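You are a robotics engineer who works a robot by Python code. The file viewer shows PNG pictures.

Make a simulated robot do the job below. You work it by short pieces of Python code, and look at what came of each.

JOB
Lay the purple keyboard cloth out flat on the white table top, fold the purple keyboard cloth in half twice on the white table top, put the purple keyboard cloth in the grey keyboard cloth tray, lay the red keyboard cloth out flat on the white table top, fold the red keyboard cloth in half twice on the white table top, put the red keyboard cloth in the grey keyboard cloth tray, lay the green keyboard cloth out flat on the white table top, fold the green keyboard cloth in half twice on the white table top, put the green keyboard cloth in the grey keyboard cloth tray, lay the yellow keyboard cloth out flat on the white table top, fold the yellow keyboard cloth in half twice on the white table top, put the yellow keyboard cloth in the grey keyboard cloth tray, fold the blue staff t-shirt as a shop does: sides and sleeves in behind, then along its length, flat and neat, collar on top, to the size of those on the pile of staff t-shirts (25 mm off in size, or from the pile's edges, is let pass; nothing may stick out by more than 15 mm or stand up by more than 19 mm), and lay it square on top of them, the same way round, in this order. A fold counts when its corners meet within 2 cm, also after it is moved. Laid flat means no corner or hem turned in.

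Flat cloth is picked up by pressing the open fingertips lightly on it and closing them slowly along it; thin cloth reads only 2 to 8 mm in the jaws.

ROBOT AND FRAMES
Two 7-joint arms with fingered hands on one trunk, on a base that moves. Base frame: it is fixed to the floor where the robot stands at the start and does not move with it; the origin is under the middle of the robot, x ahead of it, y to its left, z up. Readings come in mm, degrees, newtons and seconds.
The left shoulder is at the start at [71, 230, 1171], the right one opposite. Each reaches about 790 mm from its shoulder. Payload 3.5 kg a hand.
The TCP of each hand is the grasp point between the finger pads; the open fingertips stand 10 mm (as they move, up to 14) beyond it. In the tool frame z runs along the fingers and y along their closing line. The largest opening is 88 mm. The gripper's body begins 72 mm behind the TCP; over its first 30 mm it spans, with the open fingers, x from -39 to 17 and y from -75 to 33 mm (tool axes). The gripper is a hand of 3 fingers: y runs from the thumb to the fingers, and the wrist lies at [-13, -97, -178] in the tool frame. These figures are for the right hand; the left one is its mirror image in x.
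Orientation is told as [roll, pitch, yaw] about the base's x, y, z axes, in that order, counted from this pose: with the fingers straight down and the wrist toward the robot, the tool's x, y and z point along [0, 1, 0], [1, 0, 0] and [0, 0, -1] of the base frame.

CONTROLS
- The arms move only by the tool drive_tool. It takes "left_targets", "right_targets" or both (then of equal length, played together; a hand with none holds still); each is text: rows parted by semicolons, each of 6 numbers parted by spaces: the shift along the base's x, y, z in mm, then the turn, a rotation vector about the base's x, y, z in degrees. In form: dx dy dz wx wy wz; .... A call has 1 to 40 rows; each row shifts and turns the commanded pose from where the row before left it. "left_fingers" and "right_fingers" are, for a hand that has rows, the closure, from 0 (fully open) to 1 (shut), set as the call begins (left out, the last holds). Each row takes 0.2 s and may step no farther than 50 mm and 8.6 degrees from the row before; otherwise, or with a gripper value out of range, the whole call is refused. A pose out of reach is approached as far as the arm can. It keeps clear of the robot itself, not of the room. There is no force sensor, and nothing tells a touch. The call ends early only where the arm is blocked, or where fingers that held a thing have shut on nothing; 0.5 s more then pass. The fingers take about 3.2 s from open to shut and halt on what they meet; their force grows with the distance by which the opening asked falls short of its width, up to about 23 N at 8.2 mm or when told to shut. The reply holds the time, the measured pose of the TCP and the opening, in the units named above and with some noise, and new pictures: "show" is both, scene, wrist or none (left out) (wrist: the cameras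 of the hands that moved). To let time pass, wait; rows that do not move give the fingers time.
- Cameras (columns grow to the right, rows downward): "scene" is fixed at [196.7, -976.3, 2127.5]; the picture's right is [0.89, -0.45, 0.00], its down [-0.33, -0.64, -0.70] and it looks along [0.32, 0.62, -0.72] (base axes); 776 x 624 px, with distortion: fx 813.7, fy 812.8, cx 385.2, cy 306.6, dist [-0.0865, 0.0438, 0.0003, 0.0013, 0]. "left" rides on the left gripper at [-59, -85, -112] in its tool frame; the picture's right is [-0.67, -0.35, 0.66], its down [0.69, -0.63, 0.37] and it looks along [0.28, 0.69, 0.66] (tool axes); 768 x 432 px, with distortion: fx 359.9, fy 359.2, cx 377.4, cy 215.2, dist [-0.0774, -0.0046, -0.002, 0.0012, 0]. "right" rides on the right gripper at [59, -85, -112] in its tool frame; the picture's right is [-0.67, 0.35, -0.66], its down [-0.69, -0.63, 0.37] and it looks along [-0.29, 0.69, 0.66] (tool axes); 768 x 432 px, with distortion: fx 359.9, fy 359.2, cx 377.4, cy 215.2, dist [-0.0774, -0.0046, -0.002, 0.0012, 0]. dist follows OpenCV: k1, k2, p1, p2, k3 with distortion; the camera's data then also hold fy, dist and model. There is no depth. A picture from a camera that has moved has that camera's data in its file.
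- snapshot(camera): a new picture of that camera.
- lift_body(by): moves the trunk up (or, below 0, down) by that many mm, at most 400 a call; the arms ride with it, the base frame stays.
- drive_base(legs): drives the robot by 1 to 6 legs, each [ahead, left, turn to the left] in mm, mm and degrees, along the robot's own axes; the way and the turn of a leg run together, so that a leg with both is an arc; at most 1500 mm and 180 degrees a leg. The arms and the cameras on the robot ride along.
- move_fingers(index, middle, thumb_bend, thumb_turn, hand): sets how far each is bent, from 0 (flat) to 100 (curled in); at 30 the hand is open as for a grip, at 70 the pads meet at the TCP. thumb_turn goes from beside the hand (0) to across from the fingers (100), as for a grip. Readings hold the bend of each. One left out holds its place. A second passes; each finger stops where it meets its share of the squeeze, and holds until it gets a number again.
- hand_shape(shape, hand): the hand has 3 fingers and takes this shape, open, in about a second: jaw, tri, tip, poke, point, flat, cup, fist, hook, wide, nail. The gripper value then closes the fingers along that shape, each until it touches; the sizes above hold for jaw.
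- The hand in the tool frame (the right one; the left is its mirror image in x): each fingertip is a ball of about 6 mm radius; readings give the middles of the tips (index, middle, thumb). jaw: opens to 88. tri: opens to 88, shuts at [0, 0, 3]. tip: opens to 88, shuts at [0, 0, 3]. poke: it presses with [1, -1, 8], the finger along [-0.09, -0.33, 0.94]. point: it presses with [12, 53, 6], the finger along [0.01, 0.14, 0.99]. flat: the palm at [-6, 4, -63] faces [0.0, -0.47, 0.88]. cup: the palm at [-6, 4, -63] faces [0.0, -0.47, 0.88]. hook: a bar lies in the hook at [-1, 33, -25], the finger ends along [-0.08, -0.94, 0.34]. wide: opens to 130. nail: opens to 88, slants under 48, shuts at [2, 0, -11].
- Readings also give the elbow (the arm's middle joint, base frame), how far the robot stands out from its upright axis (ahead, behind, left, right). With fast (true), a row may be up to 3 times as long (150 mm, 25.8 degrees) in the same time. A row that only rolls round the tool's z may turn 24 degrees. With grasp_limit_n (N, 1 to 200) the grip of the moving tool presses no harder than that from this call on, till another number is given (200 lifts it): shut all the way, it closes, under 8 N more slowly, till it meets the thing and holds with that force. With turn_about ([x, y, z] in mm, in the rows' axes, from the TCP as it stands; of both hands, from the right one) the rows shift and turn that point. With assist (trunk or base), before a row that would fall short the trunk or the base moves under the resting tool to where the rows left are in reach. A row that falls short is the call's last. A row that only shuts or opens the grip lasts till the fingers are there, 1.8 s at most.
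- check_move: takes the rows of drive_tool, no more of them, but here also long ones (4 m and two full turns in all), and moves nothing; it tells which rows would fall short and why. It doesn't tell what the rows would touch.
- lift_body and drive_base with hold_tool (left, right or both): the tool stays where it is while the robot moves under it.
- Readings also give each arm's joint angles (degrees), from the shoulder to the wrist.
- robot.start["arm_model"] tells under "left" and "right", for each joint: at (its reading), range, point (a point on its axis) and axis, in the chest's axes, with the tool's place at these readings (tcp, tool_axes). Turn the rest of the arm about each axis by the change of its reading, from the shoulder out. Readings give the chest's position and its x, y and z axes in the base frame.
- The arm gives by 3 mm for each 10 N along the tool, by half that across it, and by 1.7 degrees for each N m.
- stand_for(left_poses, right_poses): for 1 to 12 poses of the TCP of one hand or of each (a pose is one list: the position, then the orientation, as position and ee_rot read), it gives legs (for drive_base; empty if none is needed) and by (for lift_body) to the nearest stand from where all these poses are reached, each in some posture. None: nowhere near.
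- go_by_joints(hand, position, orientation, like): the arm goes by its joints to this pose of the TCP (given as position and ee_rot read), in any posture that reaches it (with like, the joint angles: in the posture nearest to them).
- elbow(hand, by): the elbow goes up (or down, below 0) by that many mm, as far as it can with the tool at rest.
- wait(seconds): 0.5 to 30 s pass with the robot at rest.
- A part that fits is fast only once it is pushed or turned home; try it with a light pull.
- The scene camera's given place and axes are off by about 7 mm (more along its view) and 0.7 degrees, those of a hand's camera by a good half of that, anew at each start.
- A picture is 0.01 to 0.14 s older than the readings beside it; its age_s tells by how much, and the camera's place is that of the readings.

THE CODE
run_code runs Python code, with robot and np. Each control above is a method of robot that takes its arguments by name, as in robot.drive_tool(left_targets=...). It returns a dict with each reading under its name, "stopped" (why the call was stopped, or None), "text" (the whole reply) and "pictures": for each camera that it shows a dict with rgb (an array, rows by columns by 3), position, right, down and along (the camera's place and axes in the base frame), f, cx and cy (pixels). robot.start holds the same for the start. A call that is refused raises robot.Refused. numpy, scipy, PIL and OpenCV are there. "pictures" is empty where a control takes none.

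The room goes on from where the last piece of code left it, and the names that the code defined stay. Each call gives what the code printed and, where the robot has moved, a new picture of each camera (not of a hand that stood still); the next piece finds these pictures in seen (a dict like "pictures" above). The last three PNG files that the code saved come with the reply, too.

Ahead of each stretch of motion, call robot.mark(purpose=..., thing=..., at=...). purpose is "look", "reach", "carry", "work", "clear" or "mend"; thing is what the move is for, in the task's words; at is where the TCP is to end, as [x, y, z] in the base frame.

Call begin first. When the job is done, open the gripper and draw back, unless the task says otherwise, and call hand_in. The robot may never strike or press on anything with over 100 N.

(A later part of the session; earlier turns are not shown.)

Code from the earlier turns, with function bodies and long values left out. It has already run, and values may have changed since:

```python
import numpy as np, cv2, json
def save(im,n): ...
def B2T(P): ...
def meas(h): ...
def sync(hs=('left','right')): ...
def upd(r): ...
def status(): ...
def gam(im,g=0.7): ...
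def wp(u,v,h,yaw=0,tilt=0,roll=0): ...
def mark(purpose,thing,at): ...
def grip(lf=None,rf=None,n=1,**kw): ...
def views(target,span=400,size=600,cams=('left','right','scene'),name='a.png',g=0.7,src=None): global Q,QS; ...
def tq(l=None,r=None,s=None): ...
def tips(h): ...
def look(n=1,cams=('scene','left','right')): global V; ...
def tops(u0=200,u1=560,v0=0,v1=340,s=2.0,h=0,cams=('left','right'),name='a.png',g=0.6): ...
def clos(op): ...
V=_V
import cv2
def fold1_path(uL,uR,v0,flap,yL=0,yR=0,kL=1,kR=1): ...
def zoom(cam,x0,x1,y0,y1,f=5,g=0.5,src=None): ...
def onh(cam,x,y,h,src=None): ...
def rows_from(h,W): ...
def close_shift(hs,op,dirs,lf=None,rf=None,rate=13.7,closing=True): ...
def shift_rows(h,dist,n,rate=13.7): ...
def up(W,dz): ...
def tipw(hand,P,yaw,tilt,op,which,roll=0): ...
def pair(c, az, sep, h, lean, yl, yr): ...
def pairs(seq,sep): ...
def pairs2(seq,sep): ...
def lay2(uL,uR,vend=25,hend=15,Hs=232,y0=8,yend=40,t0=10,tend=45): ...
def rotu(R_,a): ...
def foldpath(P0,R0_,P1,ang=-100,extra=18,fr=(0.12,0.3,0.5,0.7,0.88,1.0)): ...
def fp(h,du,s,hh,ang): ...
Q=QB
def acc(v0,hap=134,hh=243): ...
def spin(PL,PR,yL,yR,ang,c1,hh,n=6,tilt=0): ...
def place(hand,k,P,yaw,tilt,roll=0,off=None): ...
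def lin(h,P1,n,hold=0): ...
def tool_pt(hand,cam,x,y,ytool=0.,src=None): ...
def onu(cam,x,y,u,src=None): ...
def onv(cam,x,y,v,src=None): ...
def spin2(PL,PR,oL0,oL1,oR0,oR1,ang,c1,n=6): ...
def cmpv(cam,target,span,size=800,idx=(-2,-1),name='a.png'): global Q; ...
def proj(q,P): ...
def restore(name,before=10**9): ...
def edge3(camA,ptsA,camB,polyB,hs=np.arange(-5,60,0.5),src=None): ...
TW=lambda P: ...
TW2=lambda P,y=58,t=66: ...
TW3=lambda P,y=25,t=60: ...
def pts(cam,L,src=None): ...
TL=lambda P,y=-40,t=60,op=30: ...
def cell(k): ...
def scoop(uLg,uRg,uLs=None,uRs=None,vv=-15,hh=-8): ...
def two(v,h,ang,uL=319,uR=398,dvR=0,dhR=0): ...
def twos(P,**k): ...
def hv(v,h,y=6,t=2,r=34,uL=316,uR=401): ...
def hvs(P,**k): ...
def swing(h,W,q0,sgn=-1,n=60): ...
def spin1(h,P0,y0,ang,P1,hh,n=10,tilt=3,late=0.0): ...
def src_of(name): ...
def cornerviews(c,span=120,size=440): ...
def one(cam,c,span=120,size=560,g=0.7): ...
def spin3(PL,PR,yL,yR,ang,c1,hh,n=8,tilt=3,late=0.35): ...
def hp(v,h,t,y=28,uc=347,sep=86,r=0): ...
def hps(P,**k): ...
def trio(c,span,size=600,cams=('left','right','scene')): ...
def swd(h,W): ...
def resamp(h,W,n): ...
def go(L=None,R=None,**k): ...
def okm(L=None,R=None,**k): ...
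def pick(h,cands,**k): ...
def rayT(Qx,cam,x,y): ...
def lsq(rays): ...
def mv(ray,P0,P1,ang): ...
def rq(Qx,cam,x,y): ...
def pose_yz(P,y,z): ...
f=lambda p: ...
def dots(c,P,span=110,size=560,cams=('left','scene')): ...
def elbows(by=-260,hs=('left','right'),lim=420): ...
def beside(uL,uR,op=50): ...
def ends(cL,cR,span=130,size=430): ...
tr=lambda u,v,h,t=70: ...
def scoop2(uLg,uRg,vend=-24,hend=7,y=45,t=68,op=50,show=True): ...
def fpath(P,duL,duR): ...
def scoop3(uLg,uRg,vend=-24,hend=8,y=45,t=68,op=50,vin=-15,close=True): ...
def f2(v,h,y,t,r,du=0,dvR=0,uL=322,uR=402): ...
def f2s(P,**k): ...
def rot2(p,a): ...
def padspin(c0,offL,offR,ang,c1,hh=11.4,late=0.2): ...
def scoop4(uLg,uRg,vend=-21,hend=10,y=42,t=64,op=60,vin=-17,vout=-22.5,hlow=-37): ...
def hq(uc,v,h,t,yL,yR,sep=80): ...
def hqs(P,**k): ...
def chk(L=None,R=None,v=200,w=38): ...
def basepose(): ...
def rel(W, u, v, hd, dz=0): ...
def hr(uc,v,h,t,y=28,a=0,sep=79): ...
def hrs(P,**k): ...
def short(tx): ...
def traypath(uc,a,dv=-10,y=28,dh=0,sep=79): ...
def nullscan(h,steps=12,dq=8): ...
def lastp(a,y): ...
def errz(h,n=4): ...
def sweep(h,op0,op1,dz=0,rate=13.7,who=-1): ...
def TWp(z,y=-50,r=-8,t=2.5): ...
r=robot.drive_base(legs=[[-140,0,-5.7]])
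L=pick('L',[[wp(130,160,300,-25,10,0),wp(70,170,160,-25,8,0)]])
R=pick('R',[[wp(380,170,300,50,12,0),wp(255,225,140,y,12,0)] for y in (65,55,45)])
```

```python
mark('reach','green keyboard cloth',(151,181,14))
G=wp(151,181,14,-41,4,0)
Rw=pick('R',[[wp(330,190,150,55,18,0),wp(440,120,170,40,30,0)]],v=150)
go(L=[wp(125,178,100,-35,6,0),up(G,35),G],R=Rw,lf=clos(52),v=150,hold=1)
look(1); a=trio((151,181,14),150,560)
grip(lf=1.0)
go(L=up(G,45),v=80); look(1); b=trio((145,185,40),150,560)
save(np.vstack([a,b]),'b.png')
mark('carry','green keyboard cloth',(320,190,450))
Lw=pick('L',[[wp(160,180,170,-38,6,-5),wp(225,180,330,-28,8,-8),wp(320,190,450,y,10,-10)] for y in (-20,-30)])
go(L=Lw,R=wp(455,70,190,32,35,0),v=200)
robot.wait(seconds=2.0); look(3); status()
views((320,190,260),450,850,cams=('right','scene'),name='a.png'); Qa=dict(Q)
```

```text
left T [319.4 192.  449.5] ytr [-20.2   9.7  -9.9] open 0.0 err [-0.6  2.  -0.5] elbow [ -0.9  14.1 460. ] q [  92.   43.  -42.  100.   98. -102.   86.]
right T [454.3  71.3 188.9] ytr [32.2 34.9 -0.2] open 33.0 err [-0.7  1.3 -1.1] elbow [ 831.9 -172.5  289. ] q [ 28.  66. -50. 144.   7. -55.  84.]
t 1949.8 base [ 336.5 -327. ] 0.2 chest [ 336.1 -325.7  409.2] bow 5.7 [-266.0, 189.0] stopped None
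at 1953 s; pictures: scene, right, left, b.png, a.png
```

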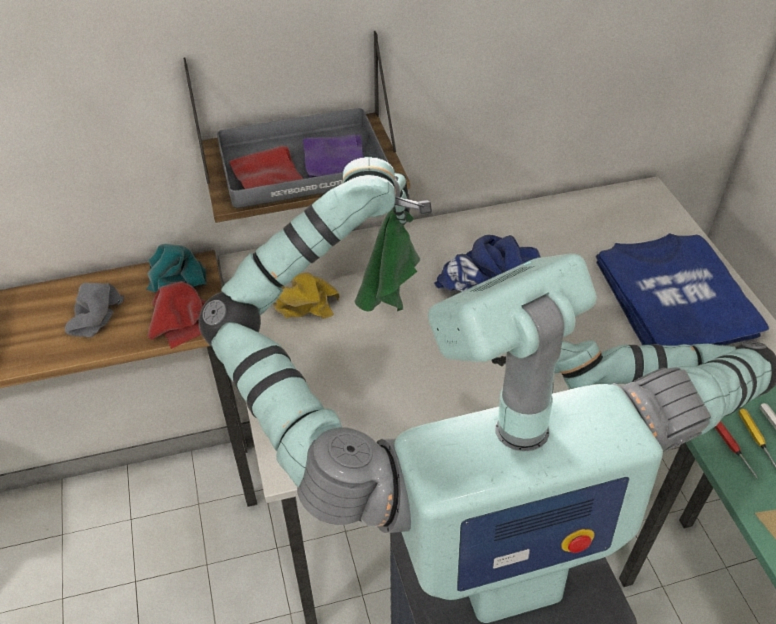

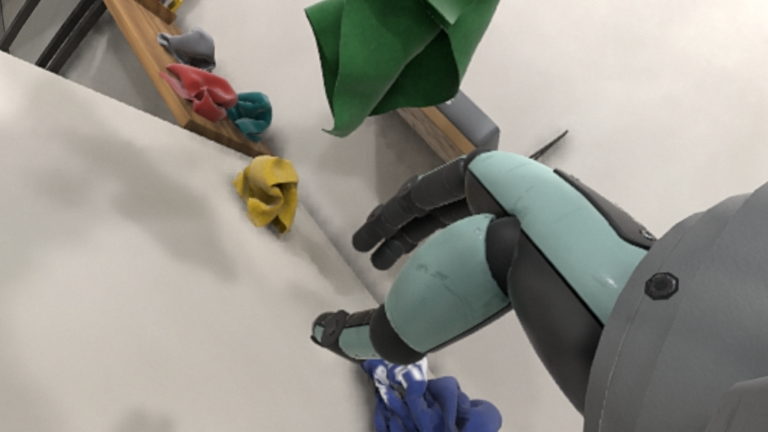

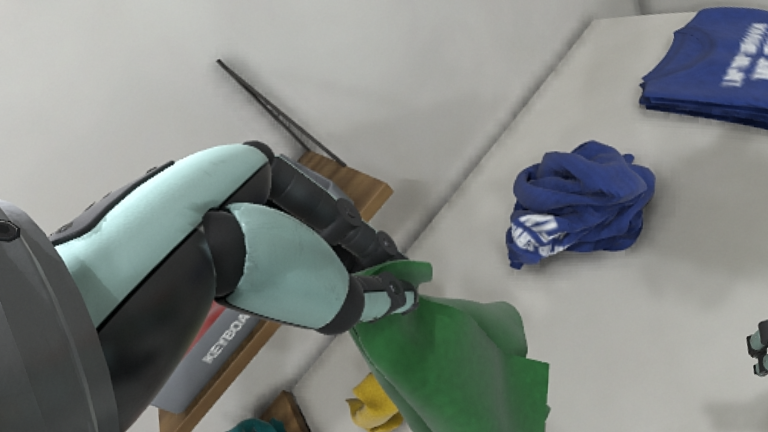

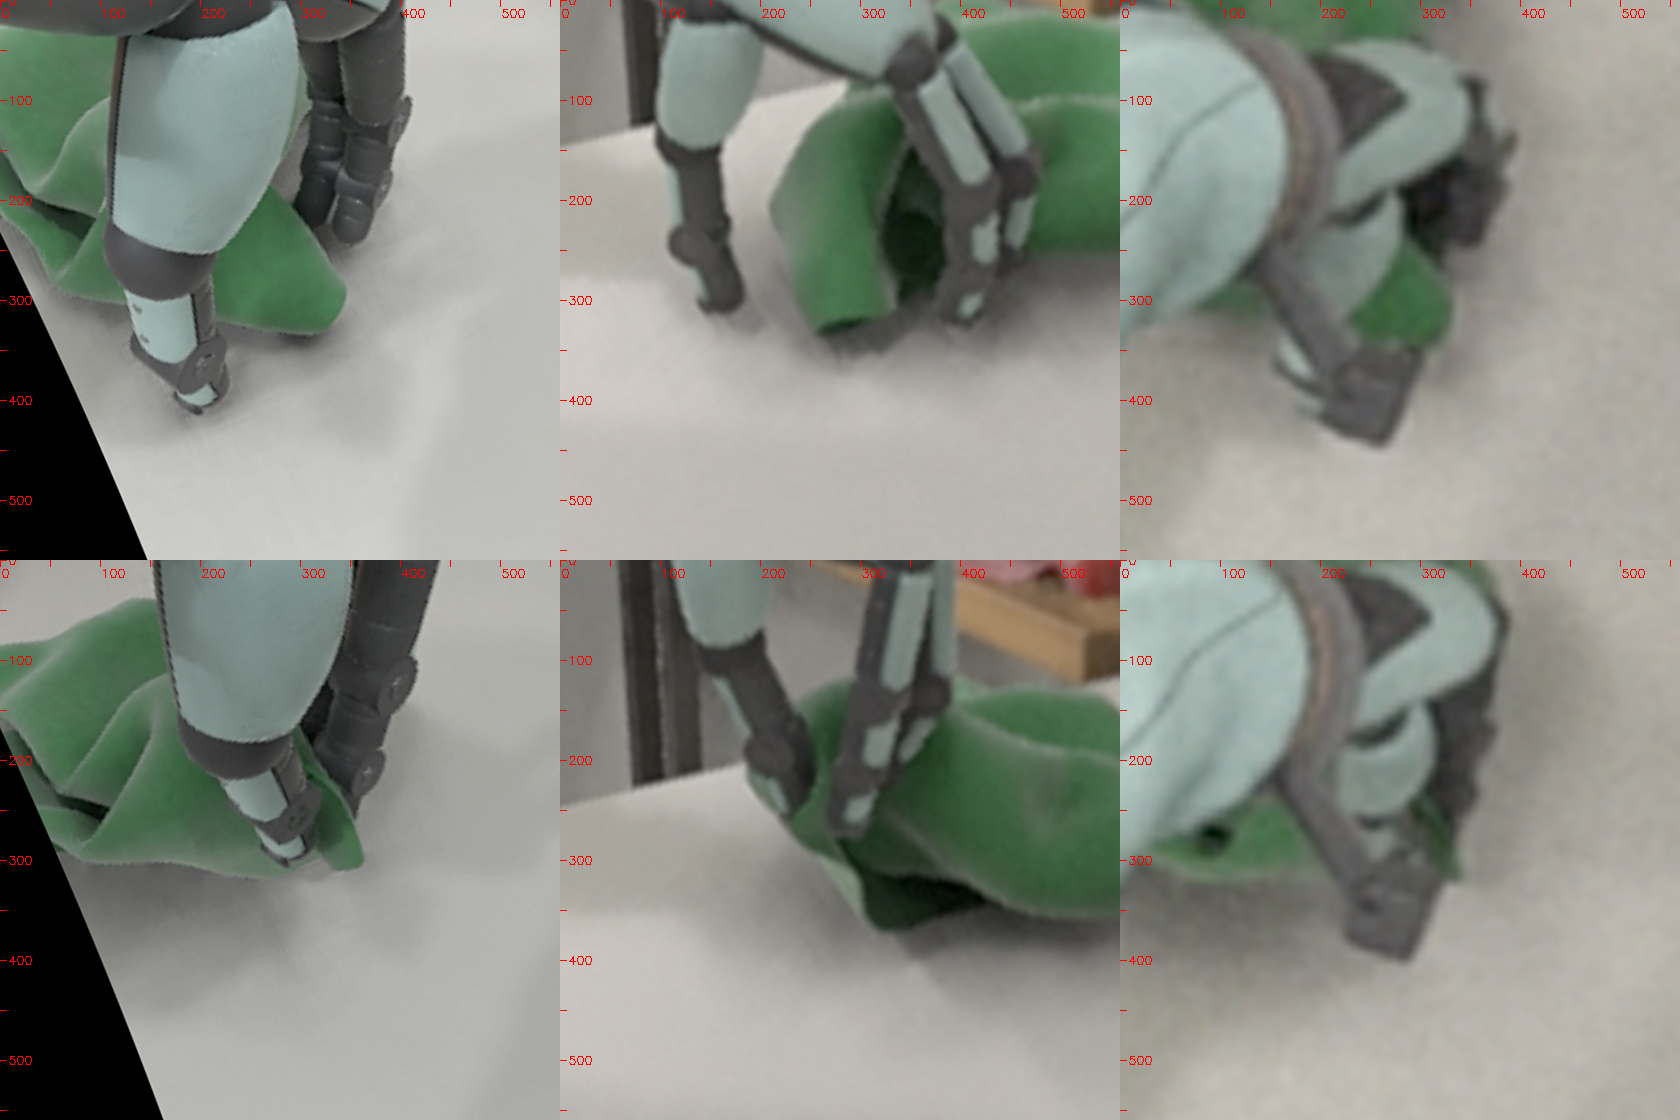

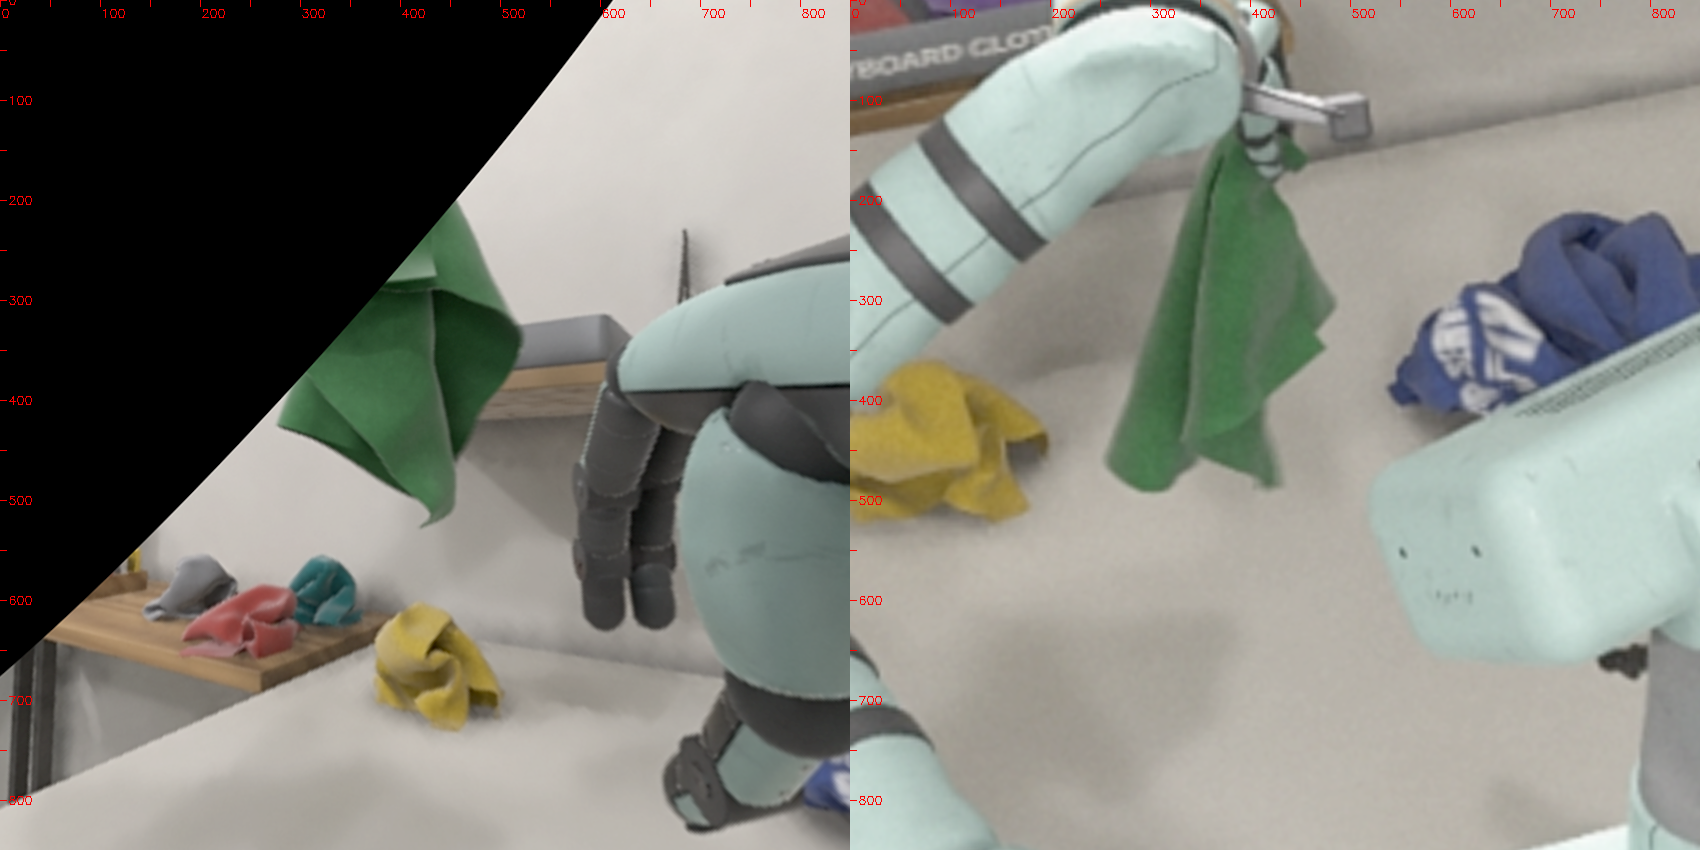

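```python
print(tq(r=(420,525),s=(432,485)),tq(r=(437,277),s=(475,347)),tq(r=(280,426),s=(335,440)))
views((330,190,300),300,590,cams=('left','right','scene'),name='b.png',g=0.55); Qb=dict(Q)
save(gam(cv2.resize(V['left']['rgb'][200:432,300:620],None,fx=3,fy=3,interpolation=cv2.INTER_CUBIC),0.6),'c.png')
print(B2T(V['scene']['position']),B2T(V['right']['position']),B2T(V['left']['position']))
```

```text
(array([321.5, 188.3, 210.1]), [3.8, 3.8]) (array([339.8, 168.9, 330.9]), [0.5, 0.5]) (array([257. , 165.7, 270.3]), [16.2, 16.2])
[   7.8 -839.1 1357.3] [477.5 -75.3 235.2] [320.8  75.9 557. ]
at 1953 s; pictures: b.png, c.png
```

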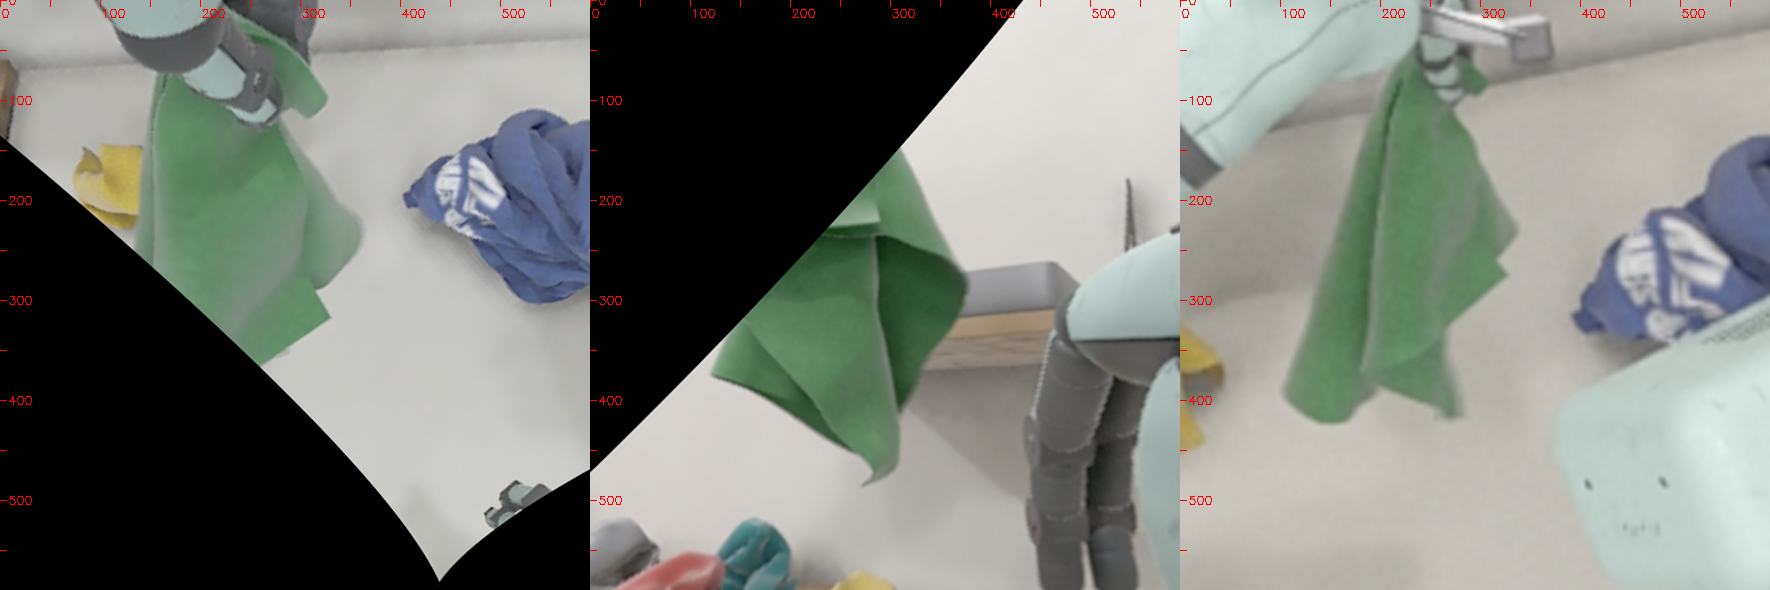

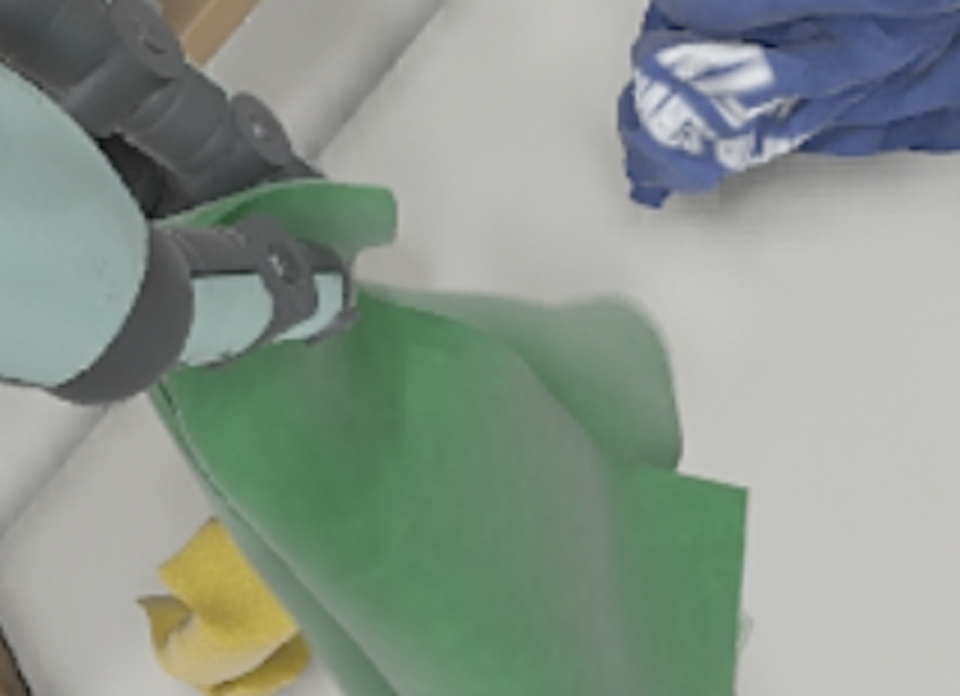

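```python
def hemdir(Qx,obs,ref=None):
    # obs: {cam:((x0,y0),(x1,y1))}: line direction from planes
    N=[];sg=[]
    for c,(p,q) in obs.items():
        d0=rq(Qx,c,*p)[1]; d1=rq(Qx,c,*q)[1]; n=np.cross(d0,d1); N.append(n/np.linalg.norm(n)); sg.append(d1-d0)
    U,S_,Vt=np.linalg.svd(np.array(N)); d=Vt[-1]
    if sum(np.sign(d@s) for s in sg)<0: d=-d
    return d,S_.round(2)
def flap(Qx,tipo,A,B):
    tp,e=lsq([rq(Qx,c,*p) for c,p in tipo.items()])
    u1,s1=hemdir(Qx,{c:(tipo[c],A[c]) for c in A}); u2,s2=hemdir(Qx,{c:(tipo[c],B[c]) for c in B})
    n=np.cross(u1,u2); n/=np.linalg.norm(n); b=(u1+u2)/np.linalg.norm(u1+u2)
    print('tip',tp.round(1),e,'u1',u1.round(2),s1,'u2',u2.round(2),s2,'ang',round(np.degrees(np.arccos(u1@u2))),'n',n.round(2),'b',b.round(2))
    return tp,u1,u2,n,b
views((335,168,335),110,590,cams=('left','right','scene'),name='b.png',g=0.55); Qb=dict(Q)
```

```text
at 1953 s; pictures: b.png
```

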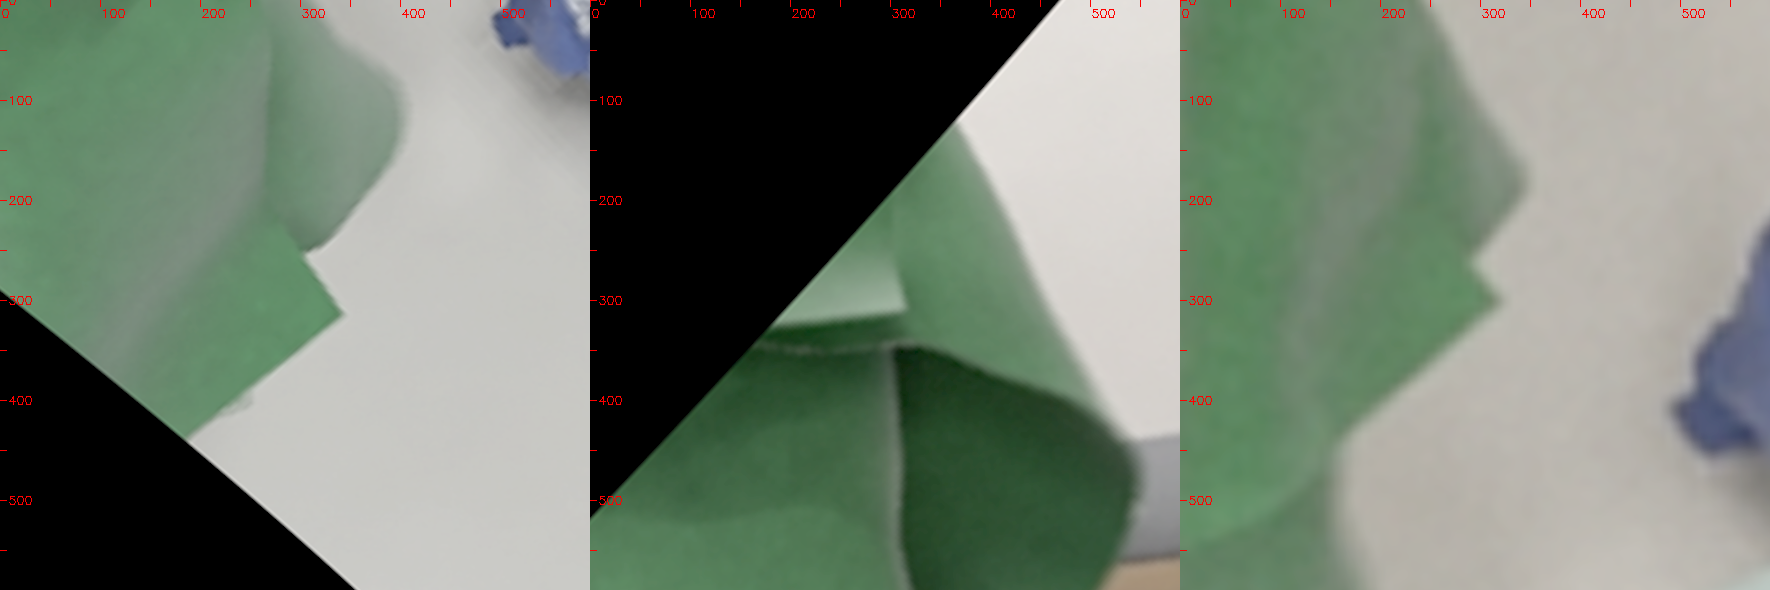

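```python
tp,u1,u2,nn,bs=flap(Qb,{'left':(344,314),'right':(316,310),'scene':(322,300)},{'left':(285,230),'right':(303,255),'scene':(290,262)},{'left':(190,438),'right':(185,325),'scene':(165,440)})
save(dots(tp,[tp,tp+25*u1,tp+40*u2,tp+20*bs],130,500,('left','right','scene')).reshape(3,500,500,3).transpose(1,0,2,3).reshape(500,1500,3),'a.png')
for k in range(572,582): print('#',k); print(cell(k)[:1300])
```

```text
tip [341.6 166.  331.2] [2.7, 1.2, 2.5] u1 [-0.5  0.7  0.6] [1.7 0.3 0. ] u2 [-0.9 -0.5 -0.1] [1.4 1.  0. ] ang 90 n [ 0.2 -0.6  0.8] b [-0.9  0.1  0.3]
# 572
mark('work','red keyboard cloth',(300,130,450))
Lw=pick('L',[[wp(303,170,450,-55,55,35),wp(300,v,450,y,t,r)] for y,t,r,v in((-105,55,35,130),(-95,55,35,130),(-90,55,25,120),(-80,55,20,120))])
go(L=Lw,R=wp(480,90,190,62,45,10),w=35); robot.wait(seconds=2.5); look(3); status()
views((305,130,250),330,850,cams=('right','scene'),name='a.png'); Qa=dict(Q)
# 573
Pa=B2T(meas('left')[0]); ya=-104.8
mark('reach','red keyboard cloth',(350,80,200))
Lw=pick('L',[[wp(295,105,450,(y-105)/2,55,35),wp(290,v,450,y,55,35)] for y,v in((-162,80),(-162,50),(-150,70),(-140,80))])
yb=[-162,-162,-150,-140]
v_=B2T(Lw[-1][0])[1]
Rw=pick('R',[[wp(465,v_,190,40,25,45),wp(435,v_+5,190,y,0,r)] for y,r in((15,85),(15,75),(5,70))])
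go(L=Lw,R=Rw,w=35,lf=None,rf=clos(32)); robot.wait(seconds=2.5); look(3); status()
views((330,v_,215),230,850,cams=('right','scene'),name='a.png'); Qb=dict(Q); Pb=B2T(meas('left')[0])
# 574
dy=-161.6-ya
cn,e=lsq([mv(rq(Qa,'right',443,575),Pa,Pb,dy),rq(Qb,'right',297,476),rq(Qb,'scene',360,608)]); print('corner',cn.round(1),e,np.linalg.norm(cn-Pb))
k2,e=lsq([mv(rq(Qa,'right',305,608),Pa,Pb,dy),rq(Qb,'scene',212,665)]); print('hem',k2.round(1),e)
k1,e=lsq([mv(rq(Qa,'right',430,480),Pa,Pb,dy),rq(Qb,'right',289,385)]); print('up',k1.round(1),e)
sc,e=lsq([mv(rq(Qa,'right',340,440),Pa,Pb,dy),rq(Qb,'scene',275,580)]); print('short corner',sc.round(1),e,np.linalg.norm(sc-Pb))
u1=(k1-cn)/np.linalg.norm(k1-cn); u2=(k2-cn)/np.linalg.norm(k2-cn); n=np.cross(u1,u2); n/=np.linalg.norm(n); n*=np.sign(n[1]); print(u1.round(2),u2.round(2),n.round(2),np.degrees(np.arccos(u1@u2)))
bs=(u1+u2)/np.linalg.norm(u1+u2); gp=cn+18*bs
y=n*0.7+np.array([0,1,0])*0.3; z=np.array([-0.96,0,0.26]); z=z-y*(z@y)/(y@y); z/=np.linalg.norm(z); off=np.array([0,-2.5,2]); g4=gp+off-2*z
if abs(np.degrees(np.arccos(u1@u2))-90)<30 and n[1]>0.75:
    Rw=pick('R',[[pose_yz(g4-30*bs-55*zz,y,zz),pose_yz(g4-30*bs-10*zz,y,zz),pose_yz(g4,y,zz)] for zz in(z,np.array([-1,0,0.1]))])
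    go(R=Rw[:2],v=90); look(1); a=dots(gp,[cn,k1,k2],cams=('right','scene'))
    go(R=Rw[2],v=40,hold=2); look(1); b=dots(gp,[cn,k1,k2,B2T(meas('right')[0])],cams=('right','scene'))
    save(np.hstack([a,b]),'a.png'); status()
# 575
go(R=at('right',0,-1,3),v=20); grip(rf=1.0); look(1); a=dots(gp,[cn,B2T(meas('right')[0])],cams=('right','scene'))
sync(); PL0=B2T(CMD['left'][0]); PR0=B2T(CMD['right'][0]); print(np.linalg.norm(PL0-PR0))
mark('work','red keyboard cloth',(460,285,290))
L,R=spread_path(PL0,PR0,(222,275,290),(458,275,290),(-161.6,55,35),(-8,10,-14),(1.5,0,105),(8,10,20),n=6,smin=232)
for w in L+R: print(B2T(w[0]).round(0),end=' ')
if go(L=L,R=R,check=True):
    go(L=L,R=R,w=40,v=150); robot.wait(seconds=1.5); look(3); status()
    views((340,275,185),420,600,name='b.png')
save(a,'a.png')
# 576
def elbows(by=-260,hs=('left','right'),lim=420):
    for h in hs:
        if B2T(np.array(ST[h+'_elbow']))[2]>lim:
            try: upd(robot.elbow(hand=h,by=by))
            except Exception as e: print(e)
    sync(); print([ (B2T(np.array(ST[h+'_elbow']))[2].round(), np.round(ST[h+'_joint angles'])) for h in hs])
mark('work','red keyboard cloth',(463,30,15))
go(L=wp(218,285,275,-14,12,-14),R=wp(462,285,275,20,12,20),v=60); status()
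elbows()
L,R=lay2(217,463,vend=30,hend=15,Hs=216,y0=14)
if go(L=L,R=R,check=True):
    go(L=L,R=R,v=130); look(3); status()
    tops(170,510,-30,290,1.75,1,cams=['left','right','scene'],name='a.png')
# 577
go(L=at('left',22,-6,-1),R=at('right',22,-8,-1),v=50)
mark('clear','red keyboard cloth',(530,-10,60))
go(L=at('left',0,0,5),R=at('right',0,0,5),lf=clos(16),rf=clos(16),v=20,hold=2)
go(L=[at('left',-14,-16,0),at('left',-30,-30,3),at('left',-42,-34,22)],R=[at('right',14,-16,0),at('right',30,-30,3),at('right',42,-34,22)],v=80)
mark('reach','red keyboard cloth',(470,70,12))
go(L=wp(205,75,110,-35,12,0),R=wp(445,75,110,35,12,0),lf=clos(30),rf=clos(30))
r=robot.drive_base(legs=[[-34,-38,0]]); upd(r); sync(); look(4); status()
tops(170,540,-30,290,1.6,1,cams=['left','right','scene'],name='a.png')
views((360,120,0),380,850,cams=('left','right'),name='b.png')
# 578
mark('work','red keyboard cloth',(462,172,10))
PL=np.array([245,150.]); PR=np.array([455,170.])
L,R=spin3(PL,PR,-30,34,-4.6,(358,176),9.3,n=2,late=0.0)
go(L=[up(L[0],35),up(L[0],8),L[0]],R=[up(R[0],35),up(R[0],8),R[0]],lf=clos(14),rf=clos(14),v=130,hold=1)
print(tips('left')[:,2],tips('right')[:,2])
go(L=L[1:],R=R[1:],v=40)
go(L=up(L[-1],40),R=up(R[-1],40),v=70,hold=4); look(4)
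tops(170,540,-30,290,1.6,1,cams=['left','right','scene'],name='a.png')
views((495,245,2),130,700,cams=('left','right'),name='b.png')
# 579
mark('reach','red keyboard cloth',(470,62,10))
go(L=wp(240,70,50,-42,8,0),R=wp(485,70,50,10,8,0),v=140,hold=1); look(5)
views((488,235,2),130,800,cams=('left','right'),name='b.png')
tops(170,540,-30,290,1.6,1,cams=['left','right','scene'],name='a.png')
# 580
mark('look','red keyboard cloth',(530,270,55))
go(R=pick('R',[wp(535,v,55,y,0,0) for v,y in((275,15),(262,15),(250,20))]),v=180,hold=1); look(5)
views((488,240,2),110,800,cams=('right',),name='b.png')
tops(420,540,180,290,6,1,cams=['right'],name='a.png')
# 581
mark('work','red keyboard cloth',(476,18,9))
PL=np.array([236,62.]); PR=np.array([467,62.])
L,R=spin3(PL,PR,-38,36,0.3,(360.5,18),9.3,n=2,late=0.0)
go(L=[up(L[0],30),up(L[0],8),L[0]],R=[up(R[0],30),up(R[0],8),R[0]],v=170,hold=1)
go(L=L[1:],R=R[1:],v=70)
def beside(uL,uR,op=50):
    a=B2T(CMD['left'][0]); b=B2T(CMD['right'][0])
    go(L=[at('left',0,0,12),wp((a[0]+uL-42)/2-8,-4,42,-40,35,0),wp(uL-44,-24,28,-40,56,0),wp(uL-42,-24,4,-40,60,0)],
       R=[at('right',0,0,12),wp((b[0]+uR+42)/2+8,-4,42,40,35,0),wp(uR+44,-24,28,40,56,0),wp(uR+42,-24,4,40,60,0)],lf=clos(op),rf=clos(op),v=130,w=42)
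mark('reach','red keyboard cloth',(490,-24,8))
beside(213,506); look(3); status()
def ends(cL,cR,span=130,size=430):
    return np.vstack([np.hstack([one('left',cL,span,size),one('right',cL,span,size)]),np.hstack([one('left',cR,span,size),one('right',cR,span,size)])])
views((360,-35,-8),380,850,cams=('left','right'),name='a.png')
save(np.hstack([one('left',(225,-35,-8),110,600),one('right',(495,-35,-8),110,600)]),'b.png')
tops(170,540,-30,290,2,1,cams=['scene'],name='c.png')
at 1953 s; pictures: a.png
```

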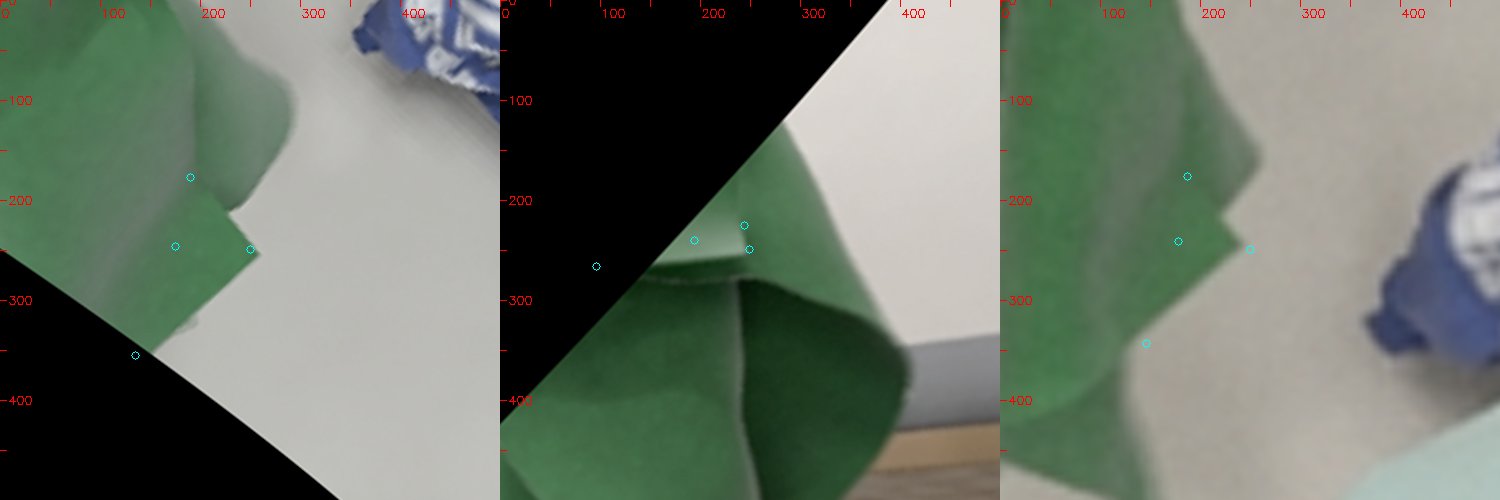

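```python
P2=tq(l=(403,110),r=(550,470),s=(348,180)); print(P2,(P2[0]-tp)@nn,(P2[0]-tp)@bs)
o=edge3('left',[(395,160),(360,210),(310,250)],'right',[(150,342),(220,350),(310,345),(400,372),(490,405),(540,445),(548,480),(520,560),(490,590)],np.arange(250,380,0.5),Qb)
for p in o: print(round((p-tp)@nn),round((p-tp)@bs),round((p-tp)@np.cross(nn,bs)))
tp=np.array([342.3,166.,330.6])
mark('reach','green keyboard cloth',tp+15*bs)
y=-nn; z=bs; gp=tp+15*bs; g4=gp-2*z+4*nn
Rw=pick('R',[[wp(470,100,250,25,15,50),pose_yz(g4-75*z,y,z),pose_yz(g4-28*z,y,z),pose_yz(g4,y,z)]])
go(R=Rw[:3],rf=clos(22),v=130,hold=1); look(2); status()
save(np.hstack([dots(gp,[tp,gp,tp+25*u1,tp+30*u2],120,560,(c,)) for c in ('left','right','scene')]),'a.png'); print(tips('right'))
```

```text
(array([364.5, 219.6, 309.2]), [2.6, 1.0, 1.9]) -42.657488176496855 -21.783416435790873
(395, 160) [361.9 203.6 315.5] 0.5
(360, 210) [356.5 207.6 285.5] 0.1
(310, 250) [340.  181.  325.5] 0.4
-29 -19 -29
-57 -24 -16
-13 2 -9
left T [320.6 191.8 449.3] ytr [-20.2   9.7  -9.9] open 0.0 err [ 0.6  1.8 -0.7] elbow [ -0.9  14.1 460. ] q [  92.   43.  -42.  101.   98. -102.   86.]
right T [357.4 163.5 328.6] ytr [ 20.9 -54.  124.1] open 22.3 err [ 0.2  1.7 -0.3] elbow [748.3 -36.7 509. ] q [ 104.   64. -115.  118.  100.   27.  132.]
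t 1958.8 base [ 336.5 -327. ] 0.2 chest [ 336.5 -325.4  410.6] bow 5.6 [-266.0, 189.0] stopped None
[[352.7 177.5 317.5]
 [347.3 165.9 312. ]
 [359.6 154.5 344.1]]
at 1960 s; pictures: scene, right, a.png
```

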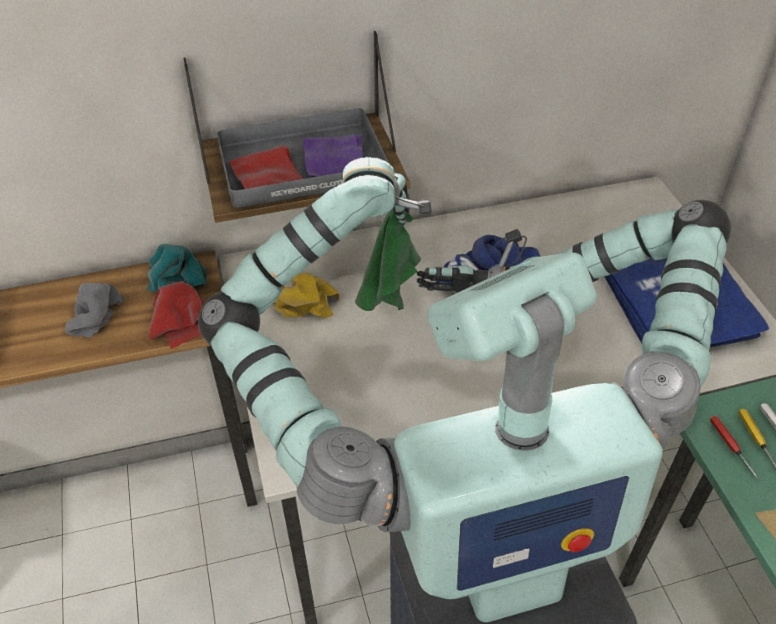

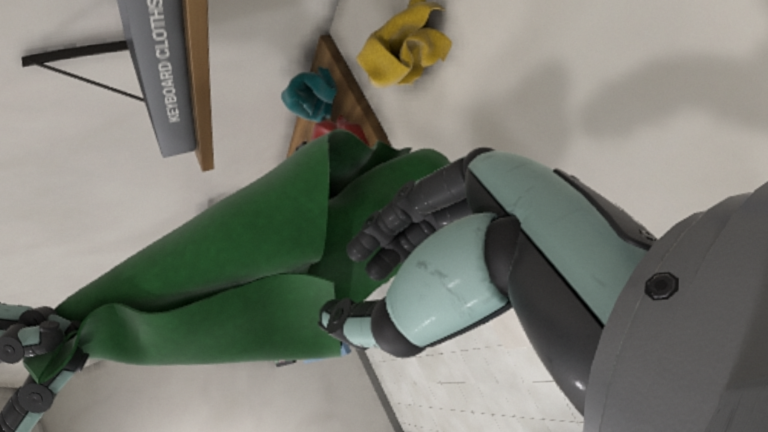

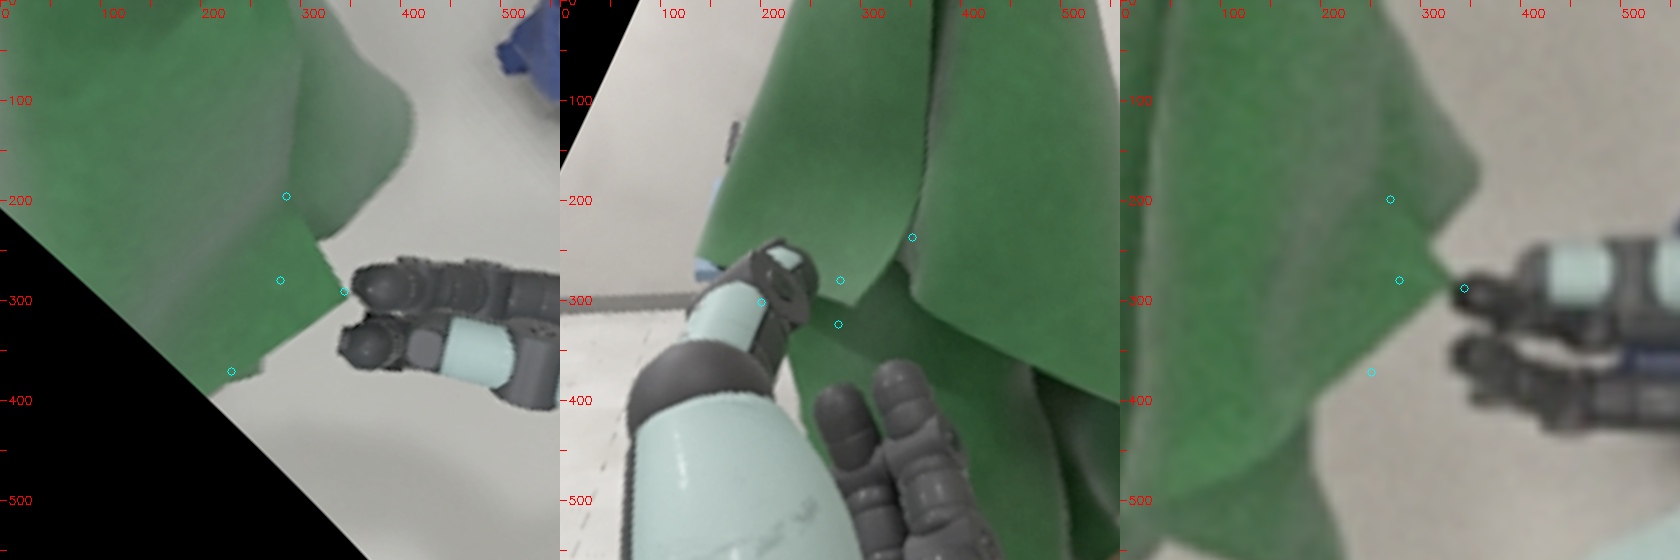

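```python
views(gp,120,560,name='c.png'); t2,e=lsq([rq(Q,'left',350,297),rq(Q,'right',296,307),rq(Q,'scene',335,287)]); print(t2,e)
t3,e=lsq([rq(Q,'right',296,307),rq(Qb,'right',316,310)]); print(t3,e)
tp=(t2+t3)/2
lat=np.cross(nn,bs); lat*=np.sign(lat@u2)
gp=tp+16*bs+2*lat; g4=gp-2*z+4.5*nn+np.array([0,-1.5,0])
go(R=pose_yz(g4,y,z),v=35,hold=2); look(2); print(tips('right'))
save(np.hstack([dots(gp,[tp,gp],120,560,(c,)) for c in ('left','right','scene')]),'a.png')
```

```text
[341.6 166.8 332.2] [3.0, 3.3, 1.7]
[338.1 170.2 332.4] [0.3, 0.3]
[[322.4 180.  328.1]
 [316.9 168.5 322.6]
 [329.2 157.  354.7]]
at 1962 s; pictures: scene, right, c.png, a.png
```

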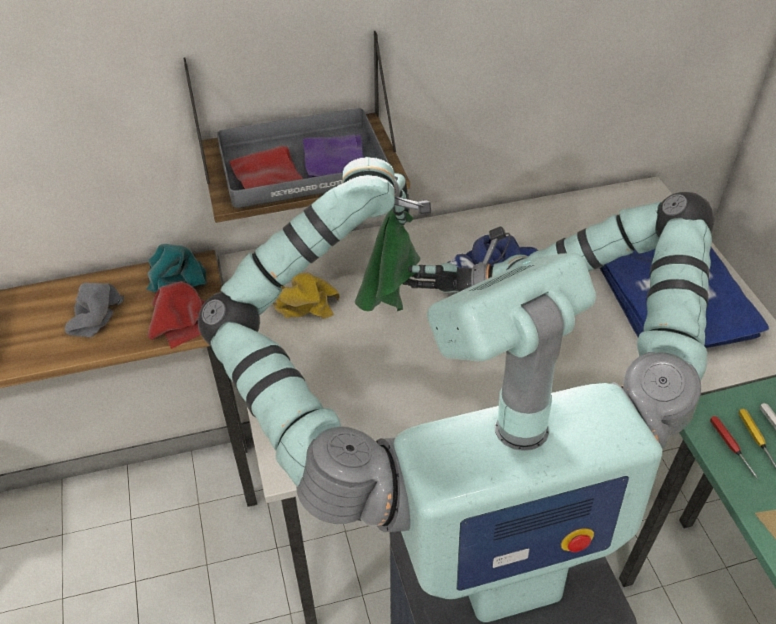

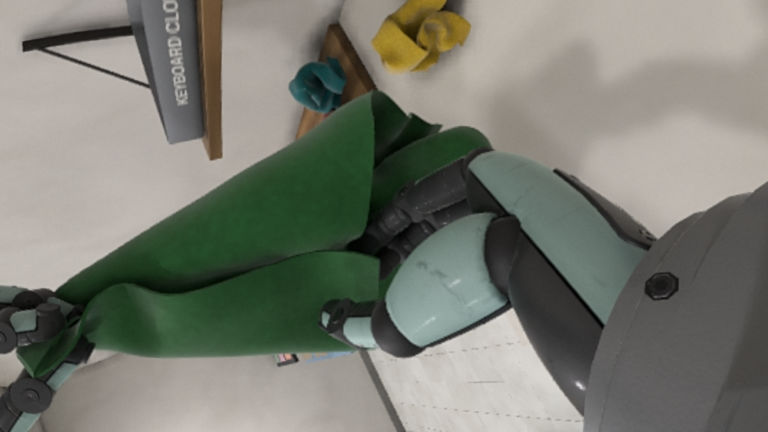

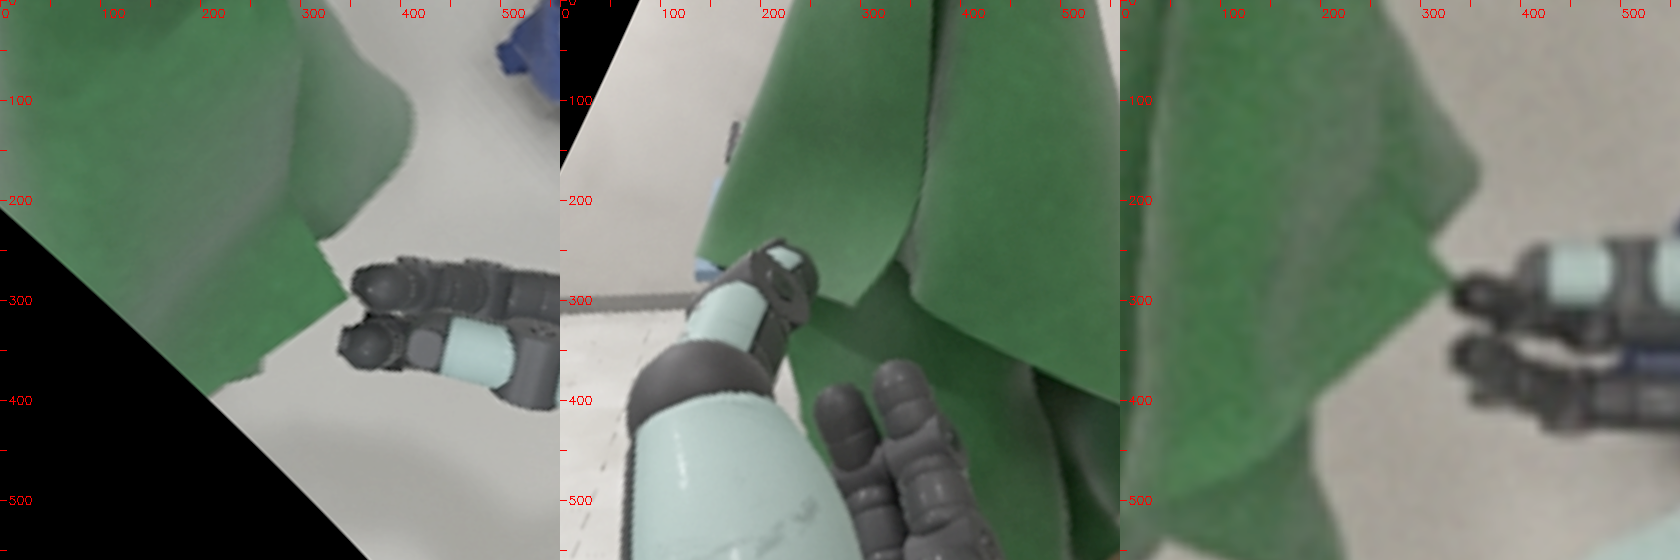

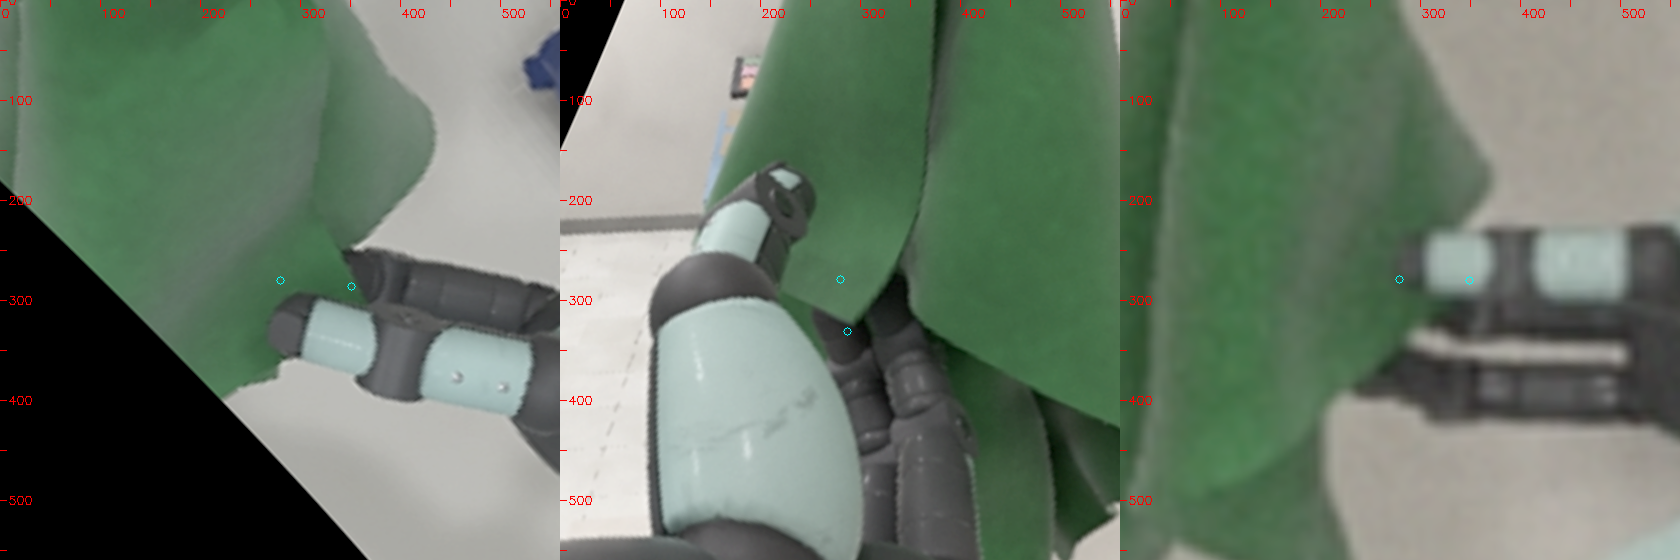

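```python
go(R=pose_yz(g4-3.5*nn+1.5*lat,y,z),v=20); grip(rf=1.0); look(2); status()
c=B2T(meas('right')[0])
save(np.hstack([dots(c,[c],110,560,(k,)) for k in ('left','right','scene')]),'a.png')
print(src_of('spread_path')); print(src_of('lay2'))
```

```text
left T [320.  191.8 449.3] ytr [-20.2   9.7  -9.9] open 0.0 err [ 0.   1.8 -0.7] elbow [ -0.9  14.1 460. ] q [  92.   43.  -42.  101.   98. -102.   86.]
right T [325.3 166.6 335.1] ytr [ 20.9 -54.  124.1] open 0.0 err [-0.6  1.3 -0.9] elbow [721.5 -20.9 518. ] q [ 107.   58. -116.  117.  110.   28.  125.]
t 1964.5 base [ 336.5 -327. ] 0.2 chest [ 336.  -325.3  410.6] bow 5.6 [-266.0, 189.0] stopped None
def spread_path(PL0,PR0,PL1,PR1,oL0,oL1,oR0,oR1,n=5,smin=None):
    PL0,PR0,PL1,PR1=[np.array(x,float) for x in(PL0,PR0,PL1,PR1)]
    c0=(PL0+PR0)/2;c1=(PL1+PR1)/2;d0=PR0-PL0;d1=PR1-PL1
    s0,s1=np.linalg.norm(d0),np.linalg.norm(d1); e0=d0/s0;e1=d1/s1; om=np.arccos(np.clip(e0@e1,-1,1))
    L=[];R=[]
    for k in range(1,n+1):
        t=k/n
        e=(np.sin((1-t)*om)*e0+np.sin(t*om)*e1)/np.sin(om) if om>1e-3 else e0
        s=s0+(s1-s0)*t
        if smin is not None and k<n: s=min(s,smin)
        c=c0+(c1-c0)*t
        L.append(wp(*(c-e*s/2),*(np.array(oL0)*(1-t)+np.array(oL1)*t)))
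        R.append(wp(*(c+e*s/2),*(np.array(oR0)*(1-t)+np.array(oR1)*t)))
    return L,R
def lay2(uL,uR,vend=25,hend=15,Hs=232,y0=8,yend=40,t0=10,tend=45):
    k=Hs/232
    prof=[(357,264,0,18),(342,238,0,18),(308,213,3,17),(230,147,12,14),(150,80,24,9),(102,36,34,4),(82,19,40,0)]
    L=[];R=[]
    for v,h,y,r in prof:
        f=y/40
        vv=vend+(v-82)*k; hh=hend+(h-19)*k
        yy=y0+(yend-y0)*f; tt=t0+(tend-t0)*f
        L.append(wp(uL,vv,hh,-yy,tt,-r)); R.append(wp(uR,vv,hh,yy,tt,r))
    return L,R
at 1965 s; pictures: scene, right, a.png
```

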